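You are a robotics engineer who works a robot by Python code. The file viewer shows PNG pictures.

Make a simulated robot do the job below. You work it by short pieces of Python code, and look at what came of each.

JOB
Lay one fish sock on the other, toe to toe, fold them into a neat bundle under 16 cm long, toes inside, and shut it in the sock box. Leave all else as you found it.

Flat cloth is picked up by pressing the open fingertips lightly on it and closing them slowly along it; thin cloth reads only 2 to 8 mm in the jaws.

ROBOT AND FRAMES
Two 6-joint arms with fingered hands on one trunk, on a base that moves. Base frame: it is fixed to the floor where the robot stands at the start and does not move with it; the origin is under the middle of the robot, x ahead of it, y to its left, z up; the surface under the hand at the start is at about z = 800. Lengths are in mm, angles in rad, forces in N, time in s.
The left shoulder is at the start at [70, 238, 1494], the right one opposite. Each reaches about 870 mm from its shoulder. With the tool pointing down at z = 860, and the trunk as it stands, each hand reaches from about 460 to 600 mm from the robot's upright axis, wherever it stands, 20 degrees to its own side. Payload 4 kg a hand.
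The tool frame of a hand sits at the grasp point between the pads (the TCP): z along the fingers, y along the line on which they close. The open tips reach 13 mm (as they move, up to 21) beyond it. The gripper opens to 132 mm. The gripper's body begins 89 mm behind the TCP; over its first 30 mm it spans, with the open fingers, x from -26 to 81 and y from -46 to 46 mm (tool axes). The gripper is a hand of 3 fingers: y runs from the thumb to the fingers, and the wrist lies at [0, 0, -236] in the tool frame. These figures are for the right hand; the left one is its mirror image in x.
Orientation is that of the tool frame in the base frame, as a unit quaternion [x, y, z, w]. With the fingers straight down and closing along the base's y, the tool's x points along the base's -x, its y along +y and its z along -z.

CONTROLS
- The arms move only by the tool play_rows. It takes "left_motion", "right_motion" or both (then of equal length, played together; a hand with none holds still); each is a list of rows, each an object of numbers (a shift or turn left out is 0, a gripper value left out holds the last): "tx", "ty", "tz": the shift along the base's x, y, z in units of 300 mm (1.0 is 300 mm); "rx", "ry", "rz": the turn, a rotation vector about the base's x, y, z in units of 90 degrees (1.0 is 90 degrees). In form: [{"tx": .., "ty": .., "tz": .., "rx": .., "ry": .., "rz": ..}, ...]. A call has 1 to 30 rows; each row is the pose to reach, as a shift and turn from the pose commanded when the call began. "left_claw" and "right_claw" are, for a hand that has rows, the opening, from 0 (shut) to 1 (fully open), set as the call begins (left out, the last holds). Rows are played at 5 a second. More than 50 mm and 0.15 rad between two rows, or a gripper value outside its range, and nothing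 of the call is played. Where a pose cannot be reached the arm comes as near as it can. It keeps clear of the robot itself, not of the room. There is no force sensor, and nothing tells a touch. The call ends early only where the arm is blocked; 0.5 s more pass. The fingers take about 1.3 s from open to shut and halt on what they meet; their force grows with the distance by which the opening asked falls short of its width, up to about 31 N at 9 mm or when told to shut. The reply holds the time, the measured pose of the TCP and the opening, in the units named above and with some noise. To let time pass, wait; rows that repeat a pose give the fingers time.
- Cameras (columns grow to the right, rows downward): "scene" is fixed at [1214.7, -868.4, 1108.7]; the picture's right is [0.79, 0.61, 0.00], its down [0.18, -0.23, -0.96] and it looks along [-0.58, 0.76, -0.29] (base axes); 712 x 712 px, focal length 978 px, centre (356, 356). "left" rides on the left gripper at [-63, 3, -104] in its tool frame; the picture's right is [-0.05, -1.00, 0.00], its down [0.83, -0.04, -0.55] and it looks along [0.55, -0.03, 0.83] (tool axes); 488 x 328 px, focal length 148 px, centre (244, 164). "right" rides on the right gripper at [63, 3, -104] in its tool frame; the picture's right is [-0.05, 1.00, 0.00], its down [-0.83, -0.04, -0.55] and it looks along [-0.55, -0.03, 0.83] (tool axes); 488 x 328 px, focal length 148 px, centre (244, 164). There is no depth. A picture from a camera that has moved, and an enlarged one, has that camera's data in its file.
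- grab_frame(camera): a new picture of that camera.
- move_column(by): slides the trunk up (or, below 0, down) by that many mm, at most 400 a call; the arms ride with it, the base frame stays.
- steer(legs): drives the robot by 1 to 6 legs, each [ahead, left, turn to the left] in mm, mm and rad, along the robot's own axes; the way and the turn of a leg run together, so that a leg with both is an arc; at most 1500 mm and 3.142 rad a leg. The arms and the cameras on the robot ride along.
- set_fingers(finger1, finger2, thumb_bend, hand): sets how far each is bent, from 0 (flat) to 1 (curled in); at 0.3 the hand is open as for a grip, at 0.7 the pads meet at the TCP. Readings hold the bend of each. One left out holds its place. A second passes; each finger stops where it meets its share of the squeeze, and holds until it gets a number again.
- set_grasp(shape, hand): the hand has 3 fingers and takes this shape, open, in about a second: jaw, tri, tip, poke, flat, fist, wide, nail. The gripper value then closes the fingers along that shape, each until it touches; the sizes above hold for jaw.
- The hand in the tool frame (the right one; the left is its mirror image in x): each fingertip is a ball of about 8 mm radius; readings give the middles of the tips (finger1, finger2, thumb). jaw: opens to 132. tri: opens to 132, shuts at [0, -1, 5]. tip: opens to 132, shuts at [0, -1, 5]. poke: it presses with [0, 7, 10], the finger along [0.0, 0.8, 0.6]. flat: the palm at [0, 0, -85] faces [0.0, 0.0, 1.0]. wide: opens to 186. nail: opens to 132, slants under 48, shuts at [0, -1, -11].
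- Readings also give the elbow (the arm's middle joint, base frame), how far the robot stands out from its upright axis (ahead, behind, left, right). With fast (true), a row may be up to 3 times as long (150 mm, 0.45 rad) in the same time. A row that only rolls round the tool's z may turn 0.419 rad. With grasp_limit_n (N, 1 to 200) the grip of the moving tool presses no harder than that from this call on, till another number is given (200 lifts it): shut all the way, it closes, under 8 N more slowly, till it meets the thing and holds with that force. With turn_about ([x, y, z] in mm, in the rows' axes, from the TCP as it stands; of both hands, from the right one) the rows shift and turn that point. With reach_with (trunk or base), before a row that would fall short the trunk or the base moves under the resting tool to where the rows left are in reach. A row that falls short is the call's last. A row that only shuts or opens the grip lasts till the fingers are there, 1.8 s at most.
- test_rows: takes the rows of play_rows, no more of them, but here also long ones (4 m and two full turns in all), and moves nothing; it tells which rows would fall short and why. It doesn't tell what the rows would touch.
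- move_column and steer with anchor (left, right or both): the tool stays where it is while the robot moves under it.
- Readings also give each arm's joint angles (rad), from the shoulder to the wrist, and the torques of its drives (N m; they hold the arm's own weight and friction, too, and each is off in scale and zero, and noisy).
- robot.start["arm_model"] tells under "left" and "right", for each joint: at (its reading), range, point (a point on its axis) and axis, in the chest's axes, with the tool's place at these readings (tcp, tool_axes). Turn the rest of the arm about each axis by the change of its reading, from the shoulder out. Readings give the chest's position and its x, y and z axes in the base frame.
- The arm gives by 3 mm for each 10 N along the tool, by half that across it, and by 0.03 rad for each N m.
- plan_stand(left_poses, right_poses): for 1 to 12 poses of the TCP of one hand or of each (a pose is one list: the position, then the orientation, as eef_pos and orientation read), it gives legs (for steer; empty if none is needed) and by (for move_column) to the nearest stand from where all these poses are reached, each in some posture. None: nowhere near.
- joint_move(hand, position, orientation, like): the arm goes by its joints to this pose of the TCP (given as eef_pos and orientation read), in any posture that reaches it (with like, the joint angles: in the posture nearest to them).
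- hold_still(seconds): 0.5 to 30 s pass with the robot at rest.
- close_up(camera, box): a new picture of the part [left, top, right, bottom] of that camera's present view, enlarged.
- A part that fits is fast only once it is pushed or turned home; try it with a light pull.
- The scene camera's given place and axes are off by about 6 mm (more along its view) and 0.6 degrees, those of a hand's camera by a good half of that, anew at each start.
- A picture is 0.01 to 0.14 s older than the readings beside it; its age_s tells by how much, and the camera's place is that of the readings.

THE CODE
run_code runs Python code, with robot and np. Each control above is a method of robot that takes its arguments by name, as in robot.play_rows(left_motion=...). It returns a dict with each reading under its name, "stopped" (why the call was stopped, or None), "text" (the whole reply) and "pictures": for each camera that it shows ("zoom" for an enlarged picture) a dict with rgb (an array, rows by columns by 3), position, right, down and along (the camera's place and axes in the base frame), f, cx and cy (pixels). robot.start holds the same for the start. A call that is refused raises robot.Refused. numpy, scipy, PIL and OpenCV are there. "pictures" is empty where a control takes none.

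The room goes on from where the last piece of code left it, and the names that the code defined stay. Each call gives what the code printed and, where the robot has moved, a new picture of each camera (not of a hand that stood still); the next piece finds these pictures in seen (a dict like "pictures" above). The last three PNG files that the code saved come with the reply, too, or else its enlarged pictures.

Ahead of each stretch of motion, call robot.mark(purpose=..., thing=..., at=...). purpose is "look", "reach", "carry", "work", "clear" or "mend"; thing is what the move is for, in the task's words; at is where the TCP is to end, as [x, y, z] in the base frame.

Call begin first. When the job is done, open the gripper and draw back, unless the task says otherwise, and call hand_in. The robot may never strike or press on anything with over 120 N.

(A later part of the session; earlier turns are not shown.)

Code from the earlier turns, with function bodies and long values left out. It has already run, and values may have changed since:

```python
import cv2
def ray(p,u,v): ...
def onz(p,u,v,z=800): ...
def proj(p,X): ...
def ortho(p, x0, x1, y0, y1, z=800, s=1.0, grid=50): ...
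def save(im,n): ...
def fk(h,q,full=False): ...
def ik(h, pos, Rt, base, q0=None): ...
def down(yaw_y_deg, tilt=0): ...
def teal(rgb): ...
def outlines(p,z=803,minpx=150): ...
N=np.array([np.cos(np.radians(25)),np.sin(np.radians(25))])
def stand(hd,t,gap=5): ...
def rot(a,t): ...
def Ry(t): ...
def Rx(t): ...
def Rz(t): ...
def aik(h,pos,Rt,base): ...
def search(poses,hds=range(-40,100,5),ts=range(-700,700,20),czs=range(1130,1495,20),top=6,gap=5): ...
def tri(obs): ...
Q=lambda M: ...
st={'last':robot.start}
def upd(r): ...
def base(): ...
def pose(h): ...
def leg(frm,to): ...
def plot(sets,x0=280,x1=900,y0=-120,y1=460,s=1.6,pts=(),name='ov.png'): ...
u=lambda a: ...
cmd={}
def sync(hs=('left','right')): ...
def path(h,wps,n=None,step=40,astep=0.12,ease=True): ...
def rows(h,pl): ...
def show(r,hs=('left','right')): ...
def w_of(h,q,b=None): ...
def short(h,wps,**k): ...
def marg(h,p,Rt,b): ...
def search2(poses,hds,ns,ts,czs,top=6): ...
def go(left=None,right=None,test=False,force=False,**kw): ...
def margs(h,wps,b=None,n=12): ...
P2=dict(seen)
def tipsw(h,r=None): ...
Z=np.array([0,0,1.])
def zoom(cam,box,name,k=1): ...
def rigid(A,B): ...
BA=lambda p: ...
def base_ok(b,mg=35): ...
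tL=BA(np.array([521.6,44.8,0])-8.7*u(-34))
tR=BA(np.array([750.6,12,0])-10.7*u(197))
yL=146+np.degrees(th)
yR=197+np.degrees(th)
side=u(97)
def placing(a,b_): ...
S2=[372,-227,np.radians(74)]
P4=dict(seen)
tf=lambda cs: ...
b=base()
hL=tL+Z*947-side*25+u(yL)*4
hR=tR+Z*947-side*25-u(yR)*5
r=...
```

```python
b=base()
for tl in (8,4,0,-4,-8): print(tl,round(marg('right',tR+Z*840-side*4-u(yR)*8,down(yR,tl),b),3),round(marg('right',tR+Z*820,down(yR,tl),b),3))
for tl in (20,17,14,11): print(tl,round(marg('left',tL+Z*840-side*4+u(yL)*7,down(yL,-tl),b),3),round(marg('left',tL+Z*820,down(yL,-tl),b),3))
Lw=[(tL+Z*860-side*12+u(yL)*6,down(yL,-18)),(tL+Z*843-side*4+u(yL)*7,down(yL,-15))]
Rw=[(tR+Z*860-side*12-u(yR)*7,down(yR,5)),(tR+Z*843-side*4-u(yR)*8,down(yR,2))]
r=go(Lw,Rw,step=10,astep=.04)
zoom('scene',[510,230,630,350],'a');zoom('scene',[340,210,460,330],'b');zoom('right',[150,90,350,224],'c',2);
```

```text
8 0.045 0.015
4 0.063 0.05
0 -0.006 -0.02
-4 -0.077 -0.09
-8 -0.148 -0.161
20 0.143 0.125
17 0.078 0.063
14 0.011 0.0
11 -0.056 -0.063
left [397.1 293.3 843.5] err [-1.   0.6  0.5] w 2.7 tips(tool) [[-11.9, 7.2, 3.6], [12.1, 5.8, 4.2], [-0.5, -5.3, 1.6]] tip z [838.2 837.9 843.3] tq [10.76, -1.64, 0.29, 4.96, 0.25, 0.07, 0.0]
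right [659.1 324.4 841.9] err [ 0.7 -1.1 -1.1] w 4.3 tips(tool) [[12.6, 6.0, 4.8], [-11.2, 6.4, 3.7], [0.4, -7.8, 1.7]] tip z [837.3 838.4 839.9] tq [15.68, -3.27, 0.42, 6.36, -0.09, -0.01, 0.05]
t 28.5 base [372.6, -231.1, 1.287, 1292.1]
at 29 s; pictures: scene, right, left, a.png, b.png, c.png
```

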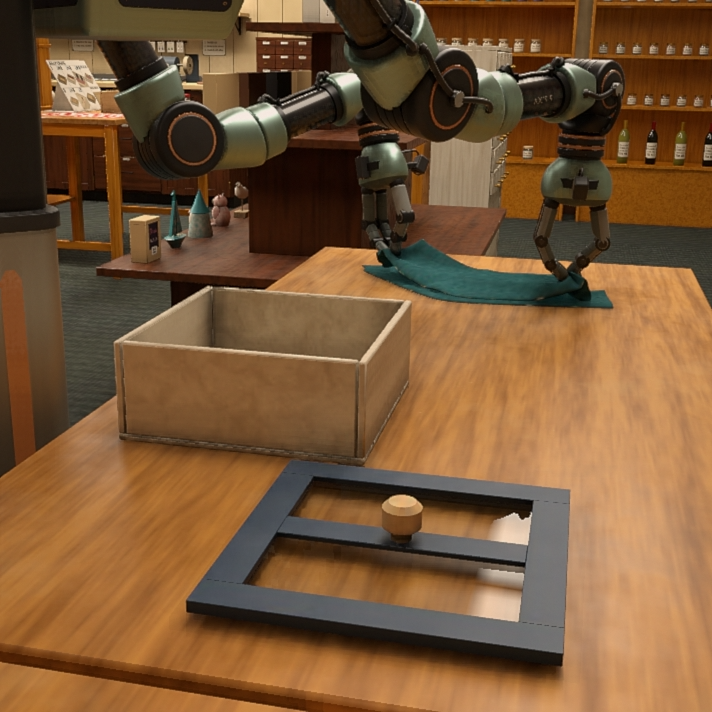

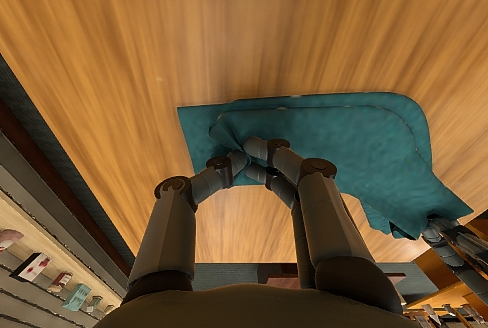

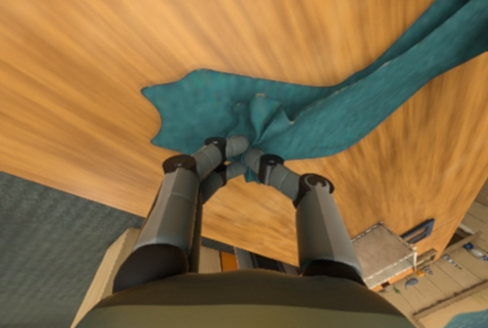

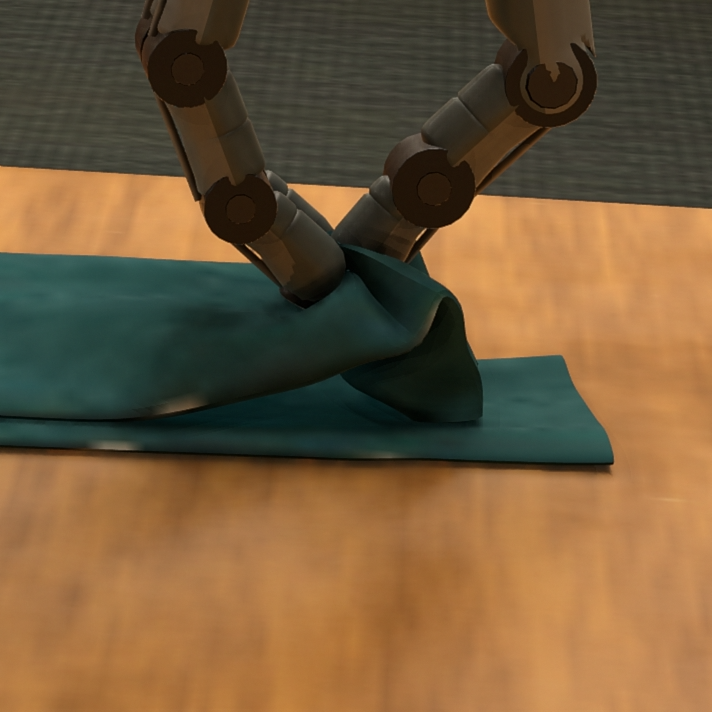

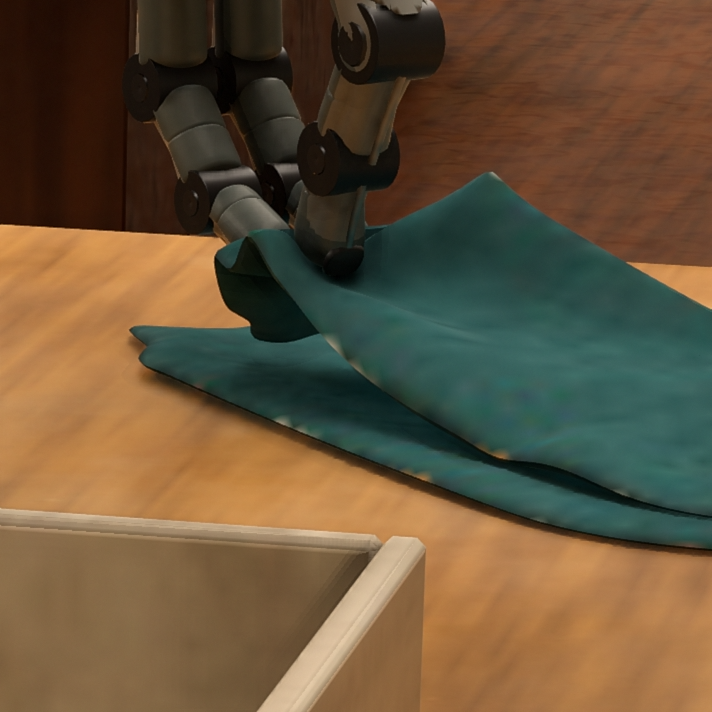

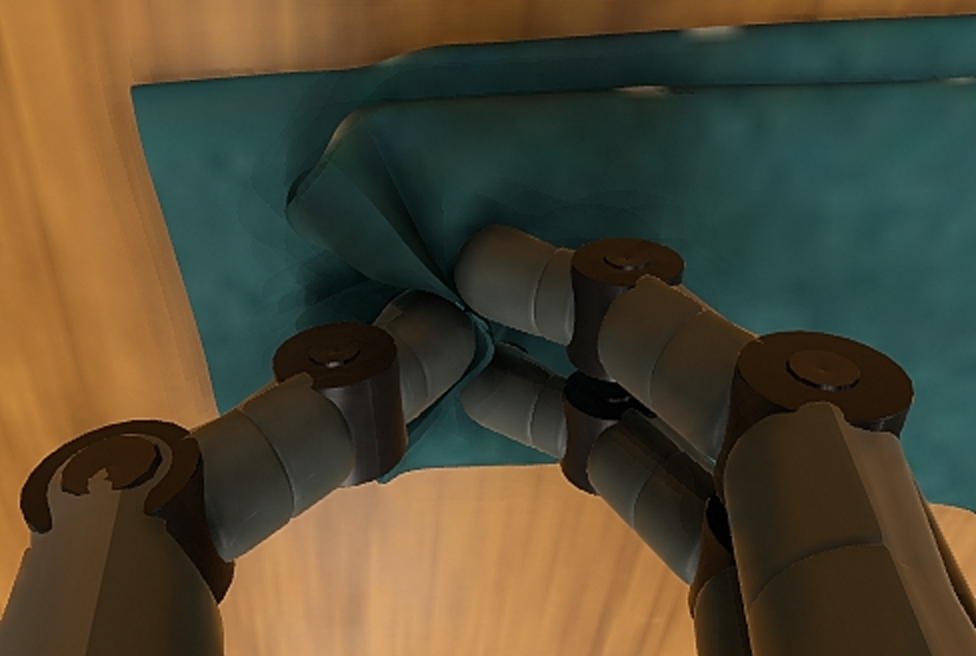

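```python
Lw=[(tL+Z*836-side*5-u(yL)*2,down(yL,-17)),(tL+Z*825-side*6-u(yL)*13,down(yL,-20))]
Rw=[(tR+Z*837-side*5+u(yR)*2,down(yR,4.5)),(tR+Z*825-side*6+u(yR)*14,down(yR,8))]
r=go(Lw,Rw,step=8,astep=.04)
zoom('scene',[500,230,620,350],'a');zoom('scene',[350,210,470,330],'b');zoom('left',[130,70,350,218],'c',2);
```

```text
left [417.1 282.8 825.4] err [-0.1 -1.5  0.4] w 2.7 tips(tool) [[-11.9, 7.2, 3.6], [12.1, 5.8, 4.2], [-0.5, -5.3, 1.6]] tip z [819.6 819.4 825.7] tq [10.5, -2.79, 0.23, 5.15, 0.3, 0.08, 0.01]
right [639.9 309.5 824.5] err [-0.1 -2.4 -0.5] w 4.3 tips(tool) [[12.6, 6.0, 4.8], [-11.2, 6.4, 3.7], [0.4, -7.8, 1.7]] tip z [820.6 821.7 821.7] tq [15.15, -3.03, 0.34, 5.82, 0.15, -0.22, 0.01]
t 29.9 base [372.6, -231.1, 1.287, 1292.1]
at 30 s; pictures: scene, right, left, a.png, b.png, c.png
```

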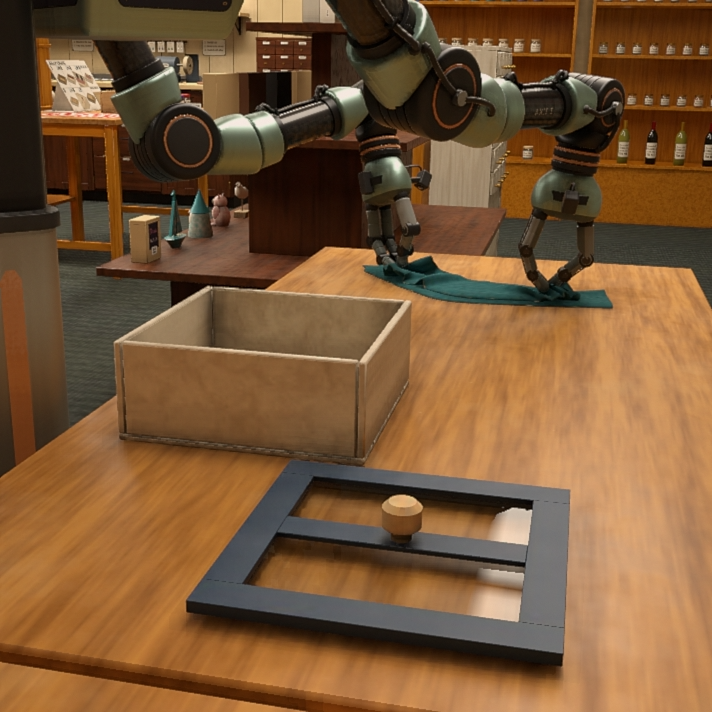

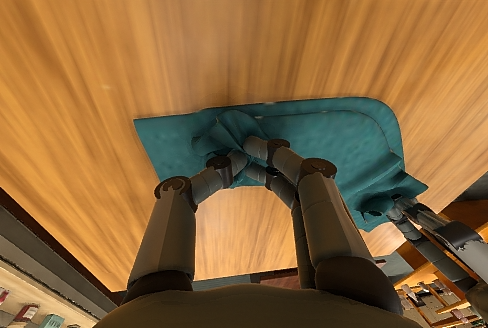

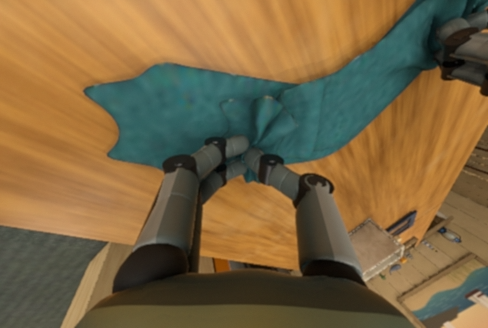

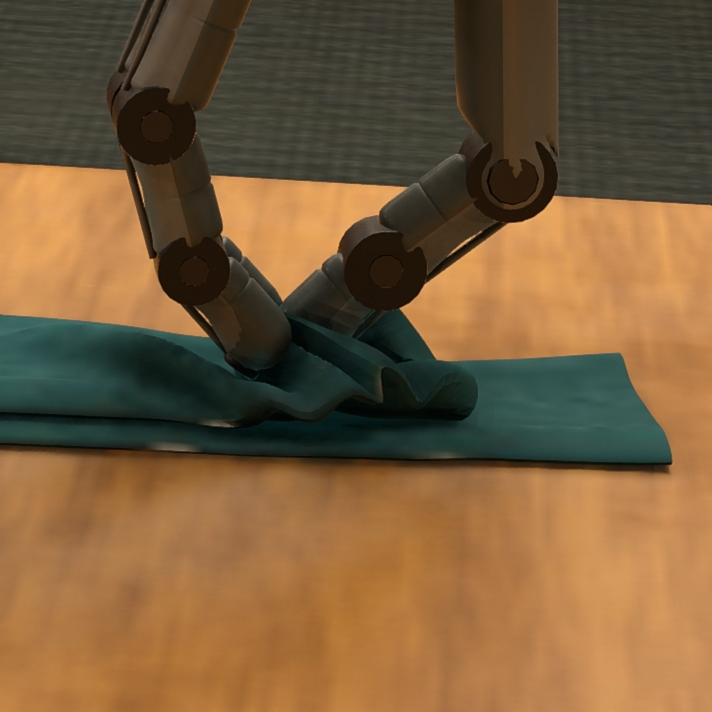

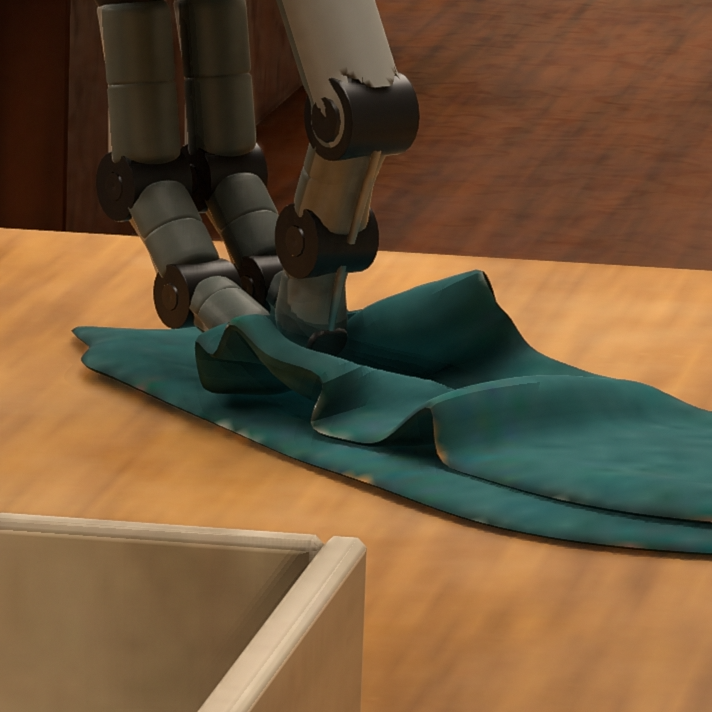

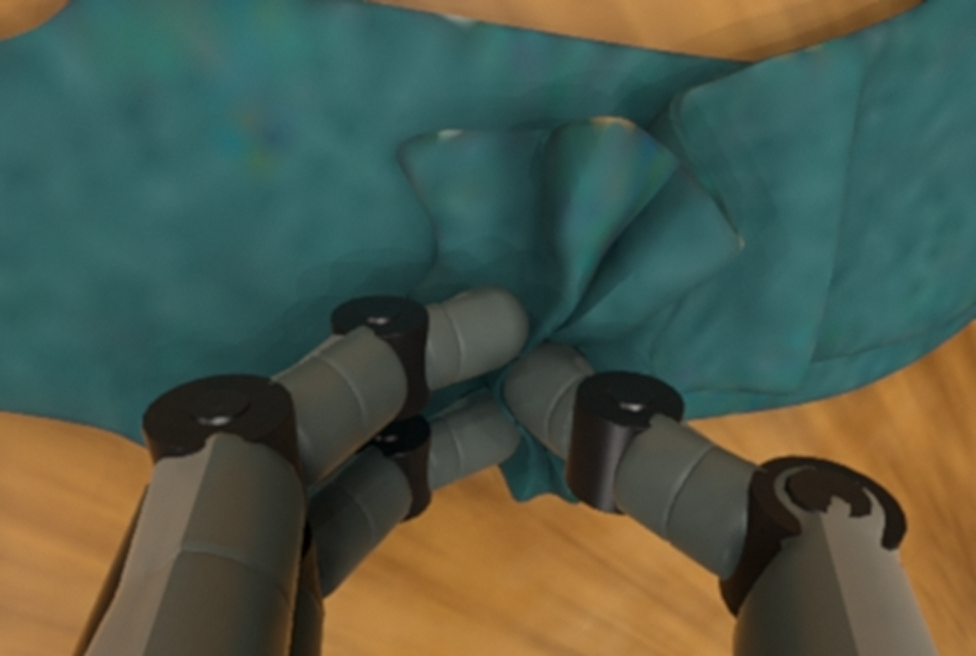

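```python
oL=BA([470,79.6]); oR=BA([810.1,30.2]); print(oL,oR)
def tipoff(which,w):
    y=np.interp(w,[0,24,46,132],[7,17.8,31,74.5])
    return np.array([0,y,np.interp(w,[0,24,46,132],[3.9,3.9,4.9,5])]) if which=='f' else np.array([0,-y-.5,np.interp(w,[0,24,46,132],[1.7,1.6,3.8,3.7])])
def by_tip(p,which,w,Rm): return (np.array(p,float)-Rm@tipoff(which,w),Rm)
cL=np.mean(tipsw('left')[:2],0); cR=tipsw('right')[2]; cL[2]=cR[2]=0
zt=812.5
def stage(f,w,tl,tr): return by_tip(cL+(oL-cL)*f+Z*zt,'f',w,down(yL,-tl)),by_tip(cR+(oR-cR)*f+Z*zt,'t',w,down(yR,tr))
stg=[stage(0.08,0,19,8),stage(.5,24,14,5),stage(1,46,9,2)]
for a,c in stg: print(a[0],c[0],round(marg('left',*a,base()),3),round(marg('right',*c,base()),3))
```

```text
[353.6 311.8   0. ] [694.8 352.6   0. ]
[412.9 284.8 818.5] [644.2 312.5 815.2] 0.036 0.063
[398.5 292.7 820.6] [655.3 323.3 815.7] 0.019 0.05
[381.8 302.1 822.2] [668.2 336.  817.4] 0.015 0.027
at 30 s; pictures: none, as the robot has not moved
```

```python
robot.mark(purpose='work',thing='upper fish sock, smooth its ends out',at=[668,336,817])
r=go([stg[0][0]],[stg[0][1]],n=2,ease=False)
r=go([stg[1][0]],[stg[1][1]],n=2,ease=False,left_claw=24/132,right_claw=24/132)
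zoom('scene',[500,230,620,350],'a');zoom('scene',[350,210,470,330],'b');zoom('left',[130,70,350,218],'c',2);
```

```text
left [412.  284.  819.8] err [-0.9 -0.8  1.3] w 2.7 tips(tool) [[-11.9, 7.2, 3.6], [12.1, 5.8, 4.2], [-0.5, -5.3, 1.6]] tip z [814.1 813.9 820. ] tq [11.1, -1.59, 0.26, 4.33, 0.17, 0.0, 0.02]
right [644.3 312.4 818.1] err [ 0.1 -0.1  2.9] w 4.2 tips(tool) [[12.6, 6.0, 4.8], [-11.2, 6.4, 3.7], [0.4, -7.8, 1.7]] tip z [814.2 815.3 815.3] tq [14.8, -1.37, 0.28, 4.46, -0.16, 0.29, 0.04]
t 30.8 base [372.6, -231.1, 1.287, 1292.4]
left [399.6 291.4 821.3] err [ 1.1 -1.3  0.7] w 23.3 tips(tool) [[-11.3, 16.9, 3.6], [11.3, 19.1, 5.2], [0.4, -20.8, 3.8]] tip z [813.7 811.6 822.7] tq [10.2, -1.6, 0.18, 4.51, -0.1, -0.1, -0.01]
right [655.6 322.8 816.7] err [ 0.3 -0.5  1. ] w 25.2 tips(tool) [[11.4, 20.2, 4.6], [-13.1, 20.1, 5.5], [0.6, -18.5, 4.1]] tip z [813.9 813.  811. ] tq [14.34, -2.11, 0.3, 5.05, -0.35, 0.11, 0.01]
t 31.7 base [372.6, -231.1, 1.287, 1292.3]
at 33 s; pictures: scene, right, left, a.png, b.png, c.png
```

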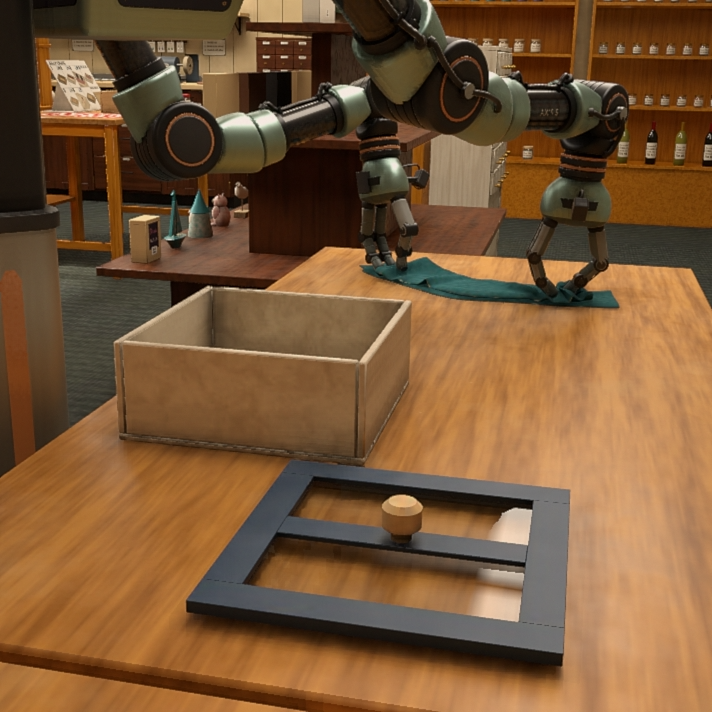

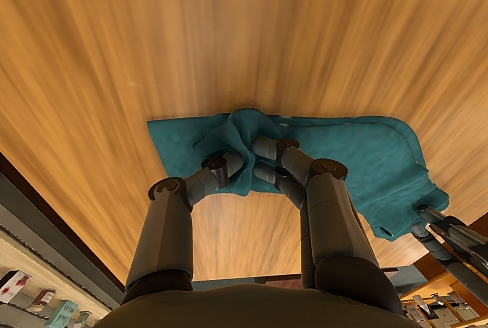

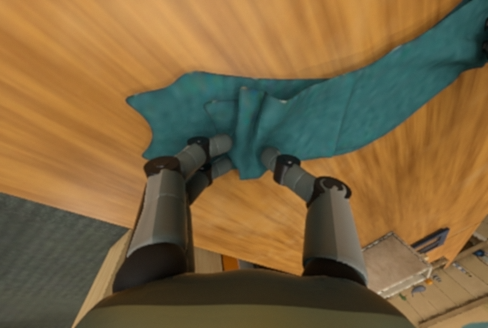

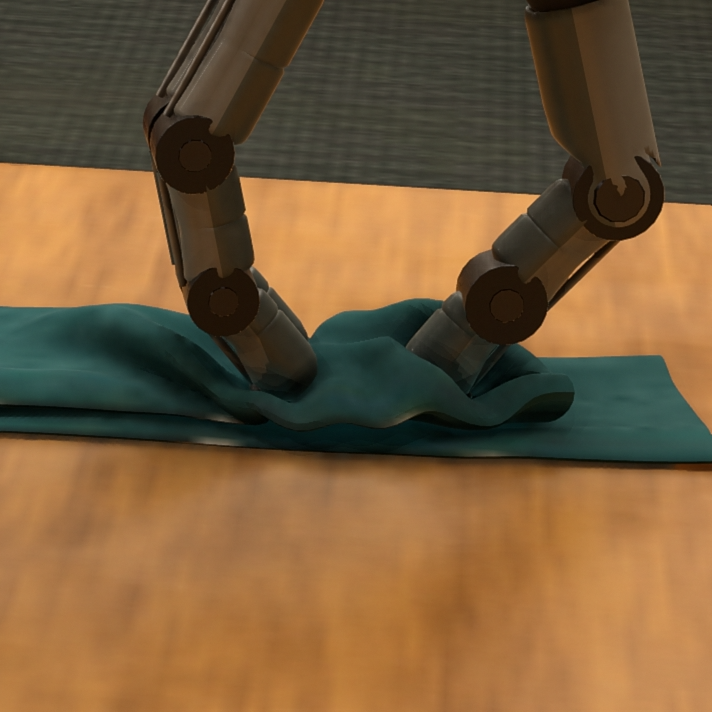

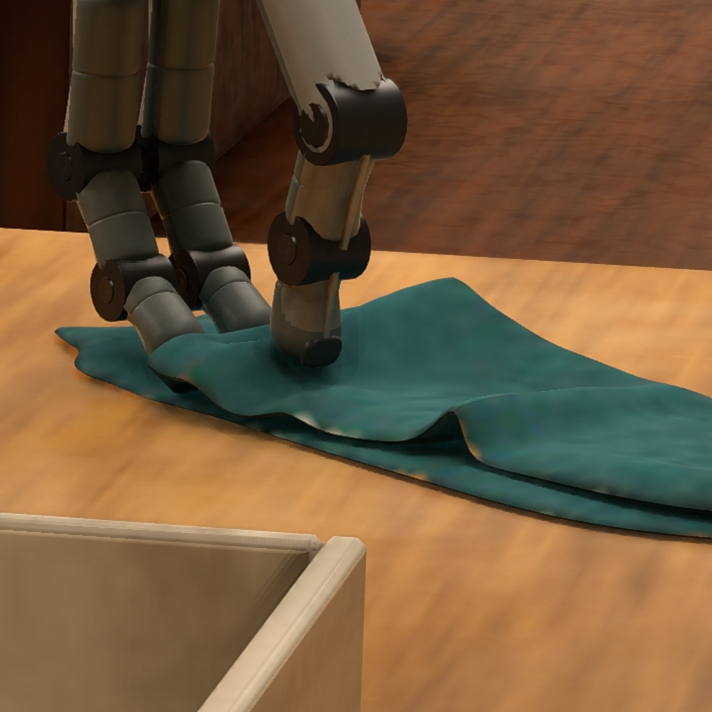

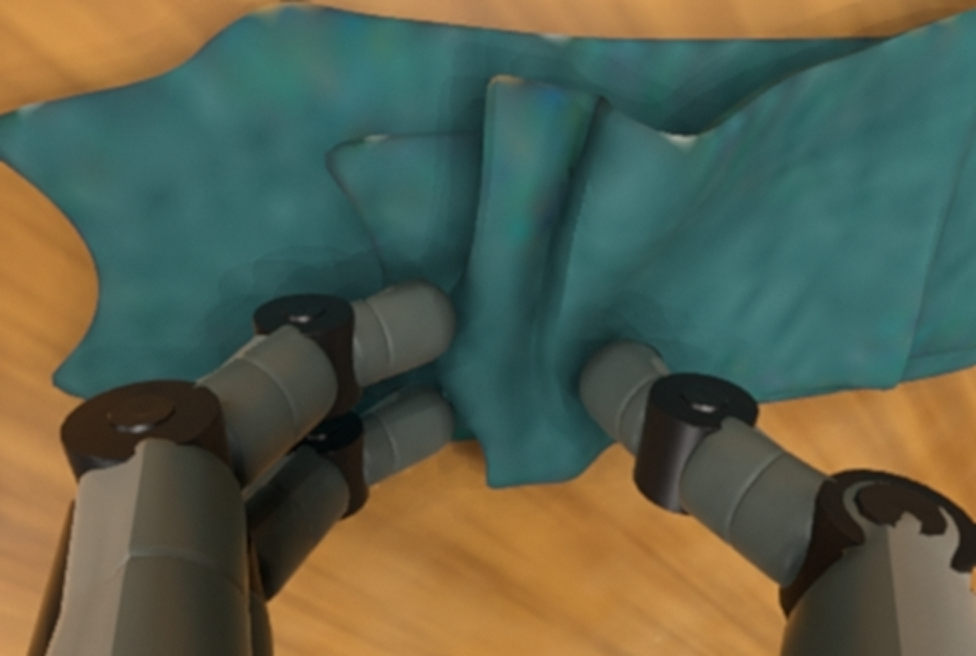

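```python
P5=dict(seen)
plot([(tf(outlines(P2['left'])),(255,150,0)),(tf(outlines(P2['right'])),(0,180,255)),(outlines(P5['left']),(255,0,0)),(outlines(P5['right']),(0,0,255))],x0=300,x1=760,y0=150,y1=450,s=2.2,pts=tipsw('left')+tipsw('right'))
zoom('right',[130,80,440,260],'b',2); zoom('scene',[350,180,630,380],'a',1);
```

```text
at 33 s; pictures: ov.png, b.png, a.png
```

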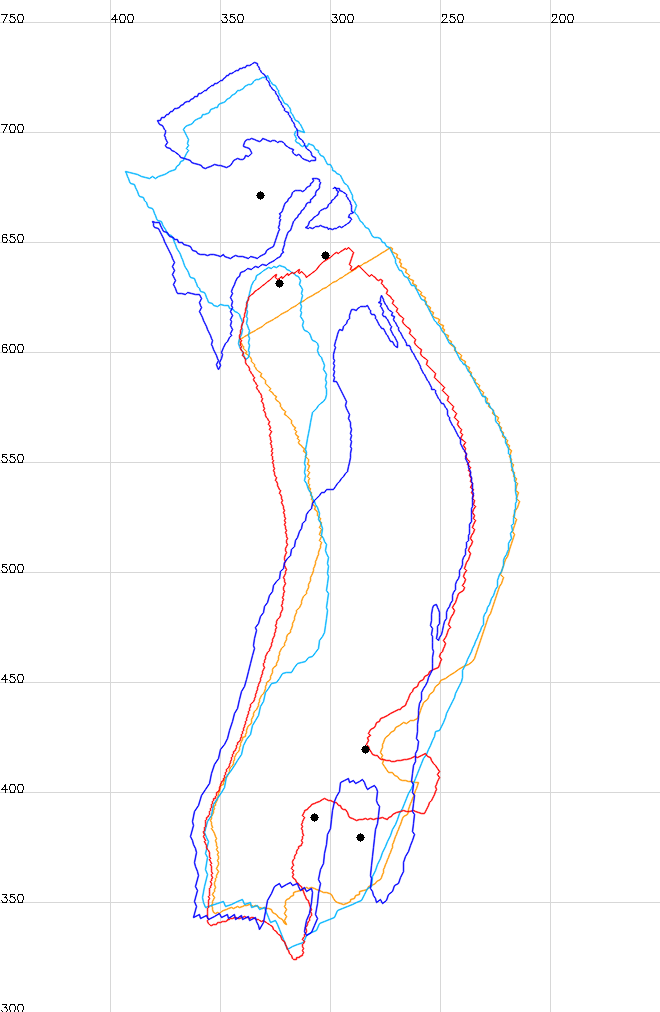

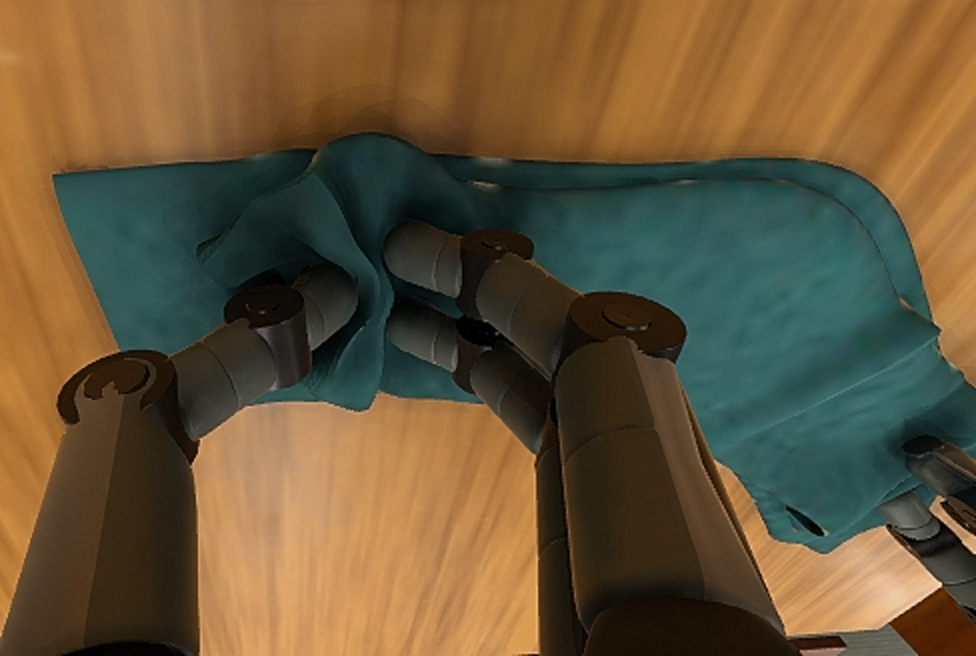

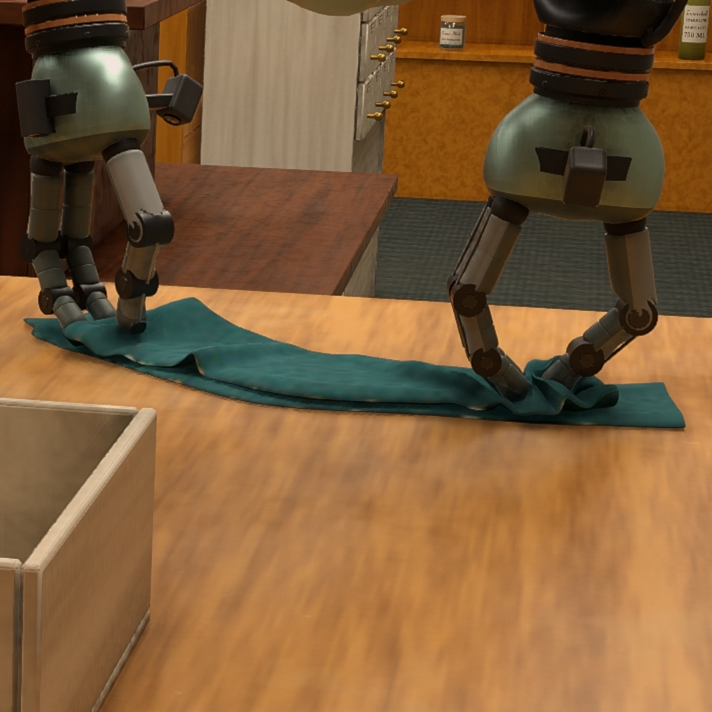

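```python
cL=np.mean(tipsw('left')[:2],0); cR=tipsw('right')[2]; cL[2]=cR[2]=0
oL2=oL+u(yL)*5; oR2=oR-u(yR)*8
def stage(f,wl,wr,tl,tr,zl,zr): return by_tip(cL+(oL2-cL)*f+Z*zl,'f',wl,down(yL,-tl)),by_tip(cR+(oR2-cR)*f+Z*zr,'t',wr,down(yR,tr))
stg=[stage(.5,36,46,13,4.5,812.6,812.0),stage(1,46,64,10,3.5,812.6,812)]
for a,c in stg: print(a[0],c[0],round(marg('left',*a,base()),3),round(marg('right',*c,base()),3))
r=go([stg[0][0]],[stg[0][1]],n=2,ease=False,left_claw=36/132,right_claw=46/132)
zoom('scene',[350,180,630,380],'a',1);zoom('right',[130,80,440,260],'b',2);zoom('left',[130,70,350,218],'c',2);
```

```text
[388.6 297.5 822.6] [660.1 327.8 818.3] 0.056 0.039
[376.9 303.8 822.8] [667.4 335.5 818.3] 0.064 0.013
left [388.5 295.  823.3] err [-0.1 -2.5  0.7] w 39.1 tips(tool) [[-11.6, 27.8, 5.5], [11.8, 30.5, 5.2], [0.0, -27.1, 4.5]] tip z [811.6 811.2 825.2] tq [10.38, -0.96, 0.34, 4.04, -0.55, -0.06, 0.02]
right [658.6 327.3 819.6] err [-1.5 -0.5  1.3] w 47.3 tips(tool) [[12.0, 30.5, 5.4], [-11.6, 31.0, 5.0], [-0.1, -32.5, 3.6]] tip z [816.6 817.1 813.4] tq [14.98, -1.71, 0.25, 5.3, -0.28, 0.04, 0.06]
t 33.7 base [372.5, -231.1, 1.287, 1292.3]
at 35 s; pictures: scene, right, left, a.png, b.png, c.png
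```

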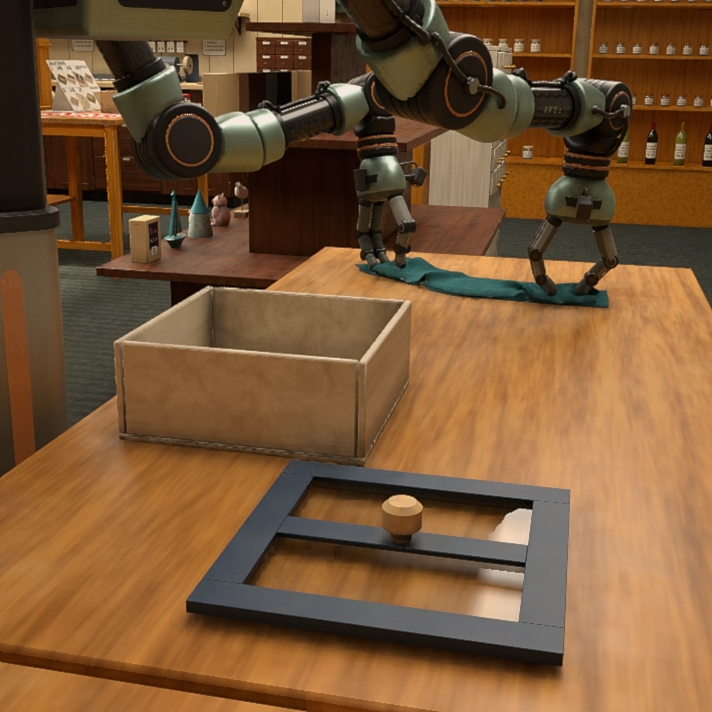

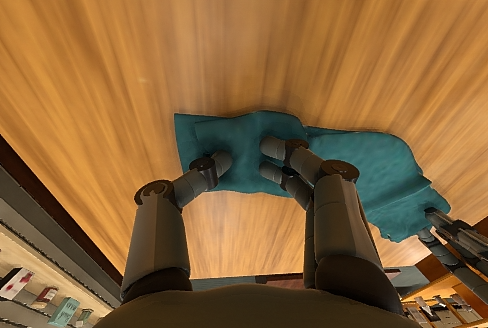

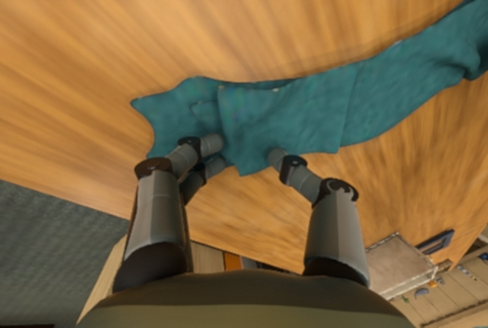

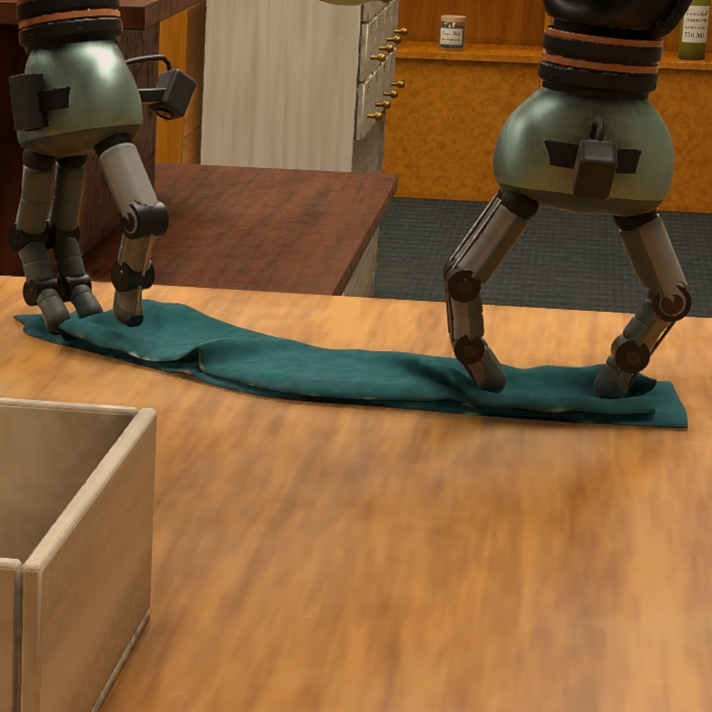

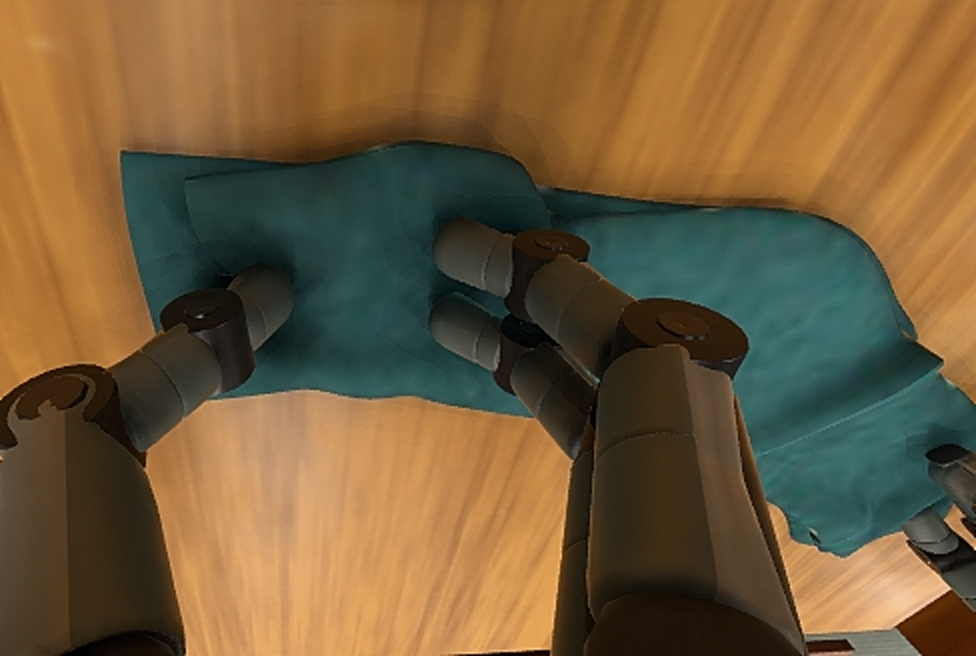

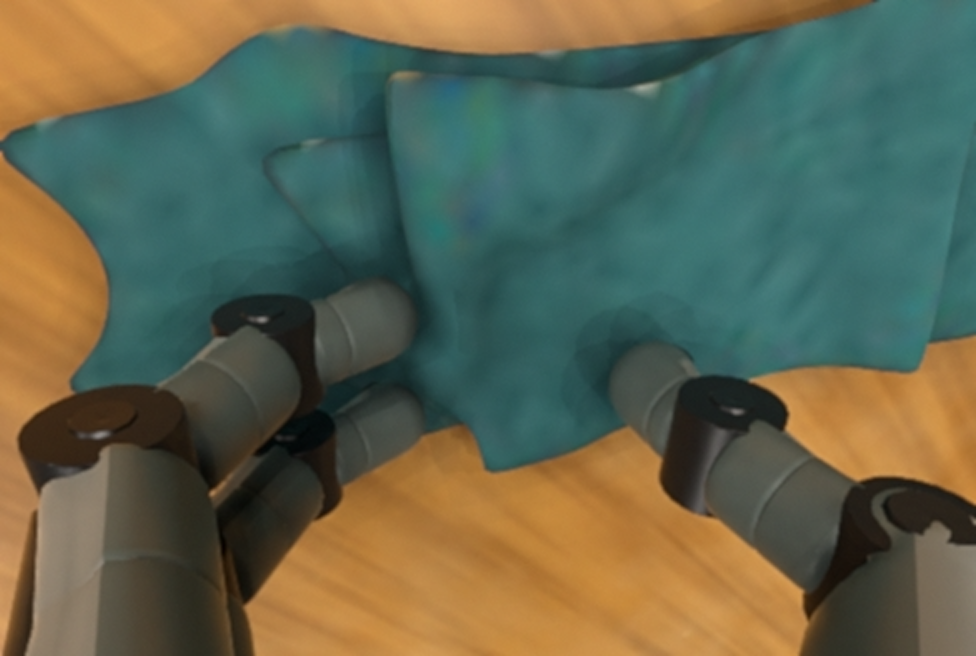

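```python
P6=dict(seen)
plot([(tf(outlines(P2['left'])),(255,150,0)),(tf(outlines(P2['right'])),(0,180,255)),(outlines(P6['left']),(255,0,0)),(outlines(P6['right']),(0,0,255))],x0=300,x1=760,y0=150,y1=450,s=2.2,pts=tipsw('left')+tipsw('right'))
zoom('scene',[345,215,465,335],'a',1); zoom('right',[365,170,465,250],'b',2);
```

```text
at 35 s; pictures: ov.png, a.png, b.png
```

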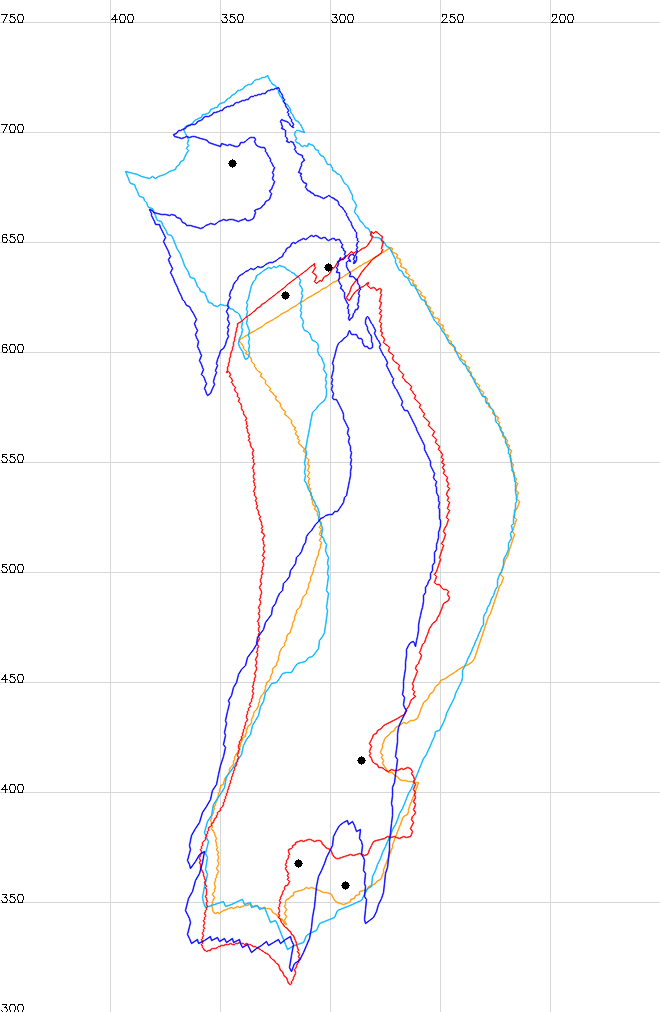

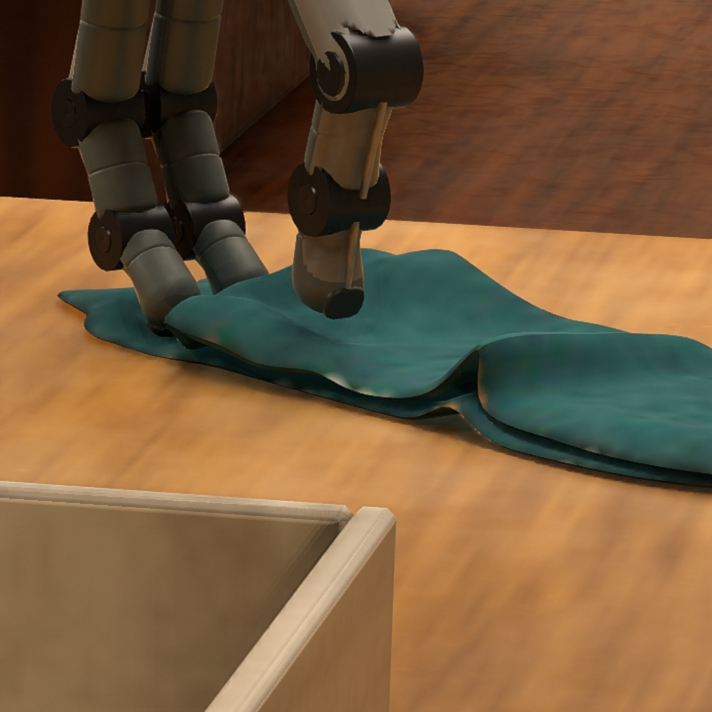

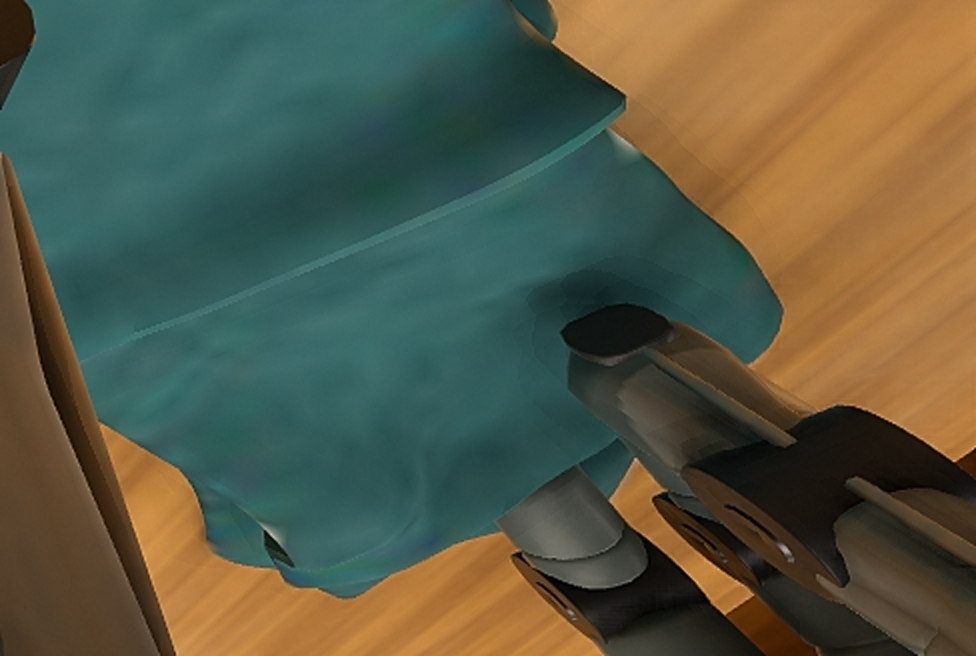

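```python
robot.mark(purpose='mend',thing='upper fish sock, draw the pleat out of its toe',at=[405,293,825])
cL=np.mean(tipsw('left')[:2],0); cR=tipsw('right')[2]; cL[2]=cR[2]=0
def tipnow(h,which):
    t=np.array(st['last'][h+'_fingertips']); return t[:2].mean(0) if which=='f' else t[2]
def by_tip2(h,p,which,Rm): return (np.array(p,float)-Rm@tipnow(h,which),Rm)
nL=cL-u(yL)*20+side*3
Lw=[by_tip2('left',cL+Z*817,'f',down(yL,-14)),by_tip2('left',nL+Z*817,'f',down(yL,-17)),by_tip2('left',nL+Z*812.5,'f',down(yL,-17))]
Rw=[by_tip2('right',cR+Z*809.5,'t',down(yR,4.5))]
print(margs('left',Lw,n=6))
r=go(Lw,Rw,n=6,ease=False)
zoom('scene',[345,215,465,335],'a',1);zoom('left',[130,70,350,218],'c',2);
```

```text
[np.float64(0.06), np.float64(0.06), np.float64(0.06), np.float64(0.05), np.float64(0.04), np.float64(0.04)]
left [405.3 292.  826.3] err [-1.   0.1  0.2] w 36.4 tips(tool) [[-12.1, 26.7, 5.7], [12.1, 26.1, 5.4], [0.0, -27.1, 4.5]] tip z [813.1 813.5 829.9] tq [10.8, -2.73, 0.17, 4.98, 0.26, 0.15, -0.01]
right [659.5 327.9 817.9] err [0.8 0.7 2.3] w 26.4 tips(tool) [[11.9, 19.7, 4.7], [-11.5, 19.9, 6.1], [0.5, -21.5, 3.2]] tip z [814.7 813.3 813.1] tq [14.1, -3.58, 0.25, 4.6, 0.3, 0.17, 0.01]
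t 36.2 base [372.6, -231.1, 1.287, 1292.3]
at 36 s; pictures: scene, right, left, a.png, c.png
```

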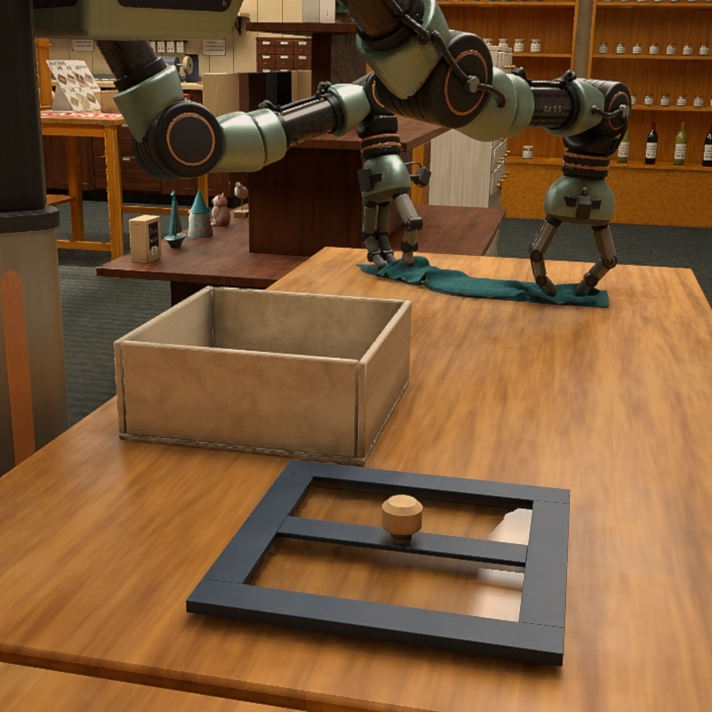

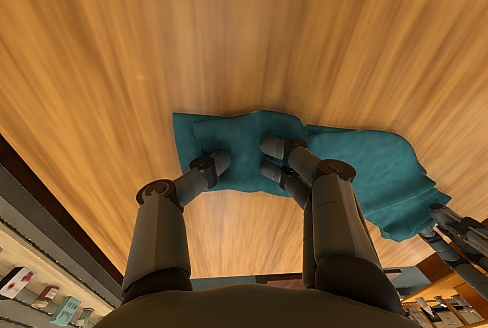

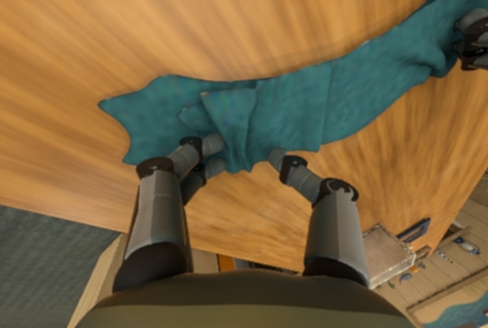

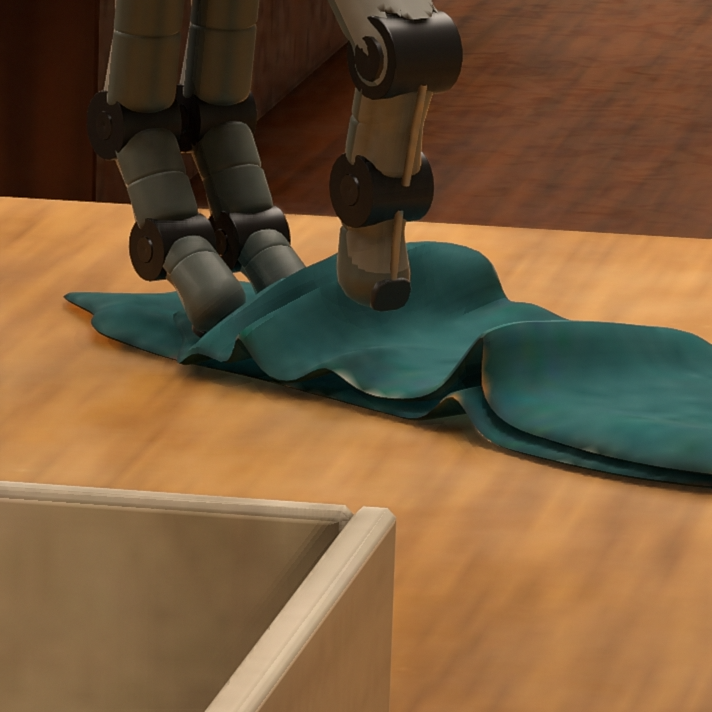

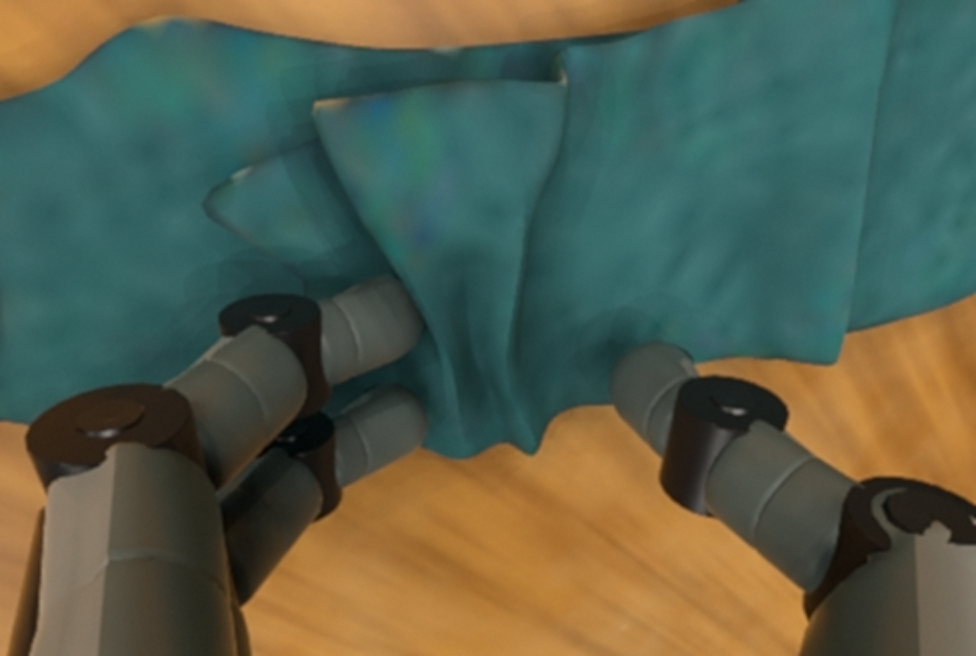

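```python
g=robot.grab_frame(camera='right'); print(g['text'])
Zp=robot.close_up(camera='right',box=[150,90,350,224])['pictures']['zoom']
im=cv2.resize(Zp['rgb'],None,fx=2,fy=2,interpolation=cv2.INTER_CUBIC)
for t in tipsw('right'):
    uv,w=proj(Zp,t); cv2.circle(im,tuple((uv*2).astype(int)),int(16*Zp['f']/w),(255,0,0),1)
save(im,'b.png')
zoom('scene',[510,230,630,350],'a');
save(np.hstack([cv2.resize(P[ 'right']['rgb'][110:220,180:320],None,fx=3,fy=3) for P in (P5,P6,seen)]),'c.png')
```

```text
taken
at 36 s; pictures: b.png, a.png, c.png
```

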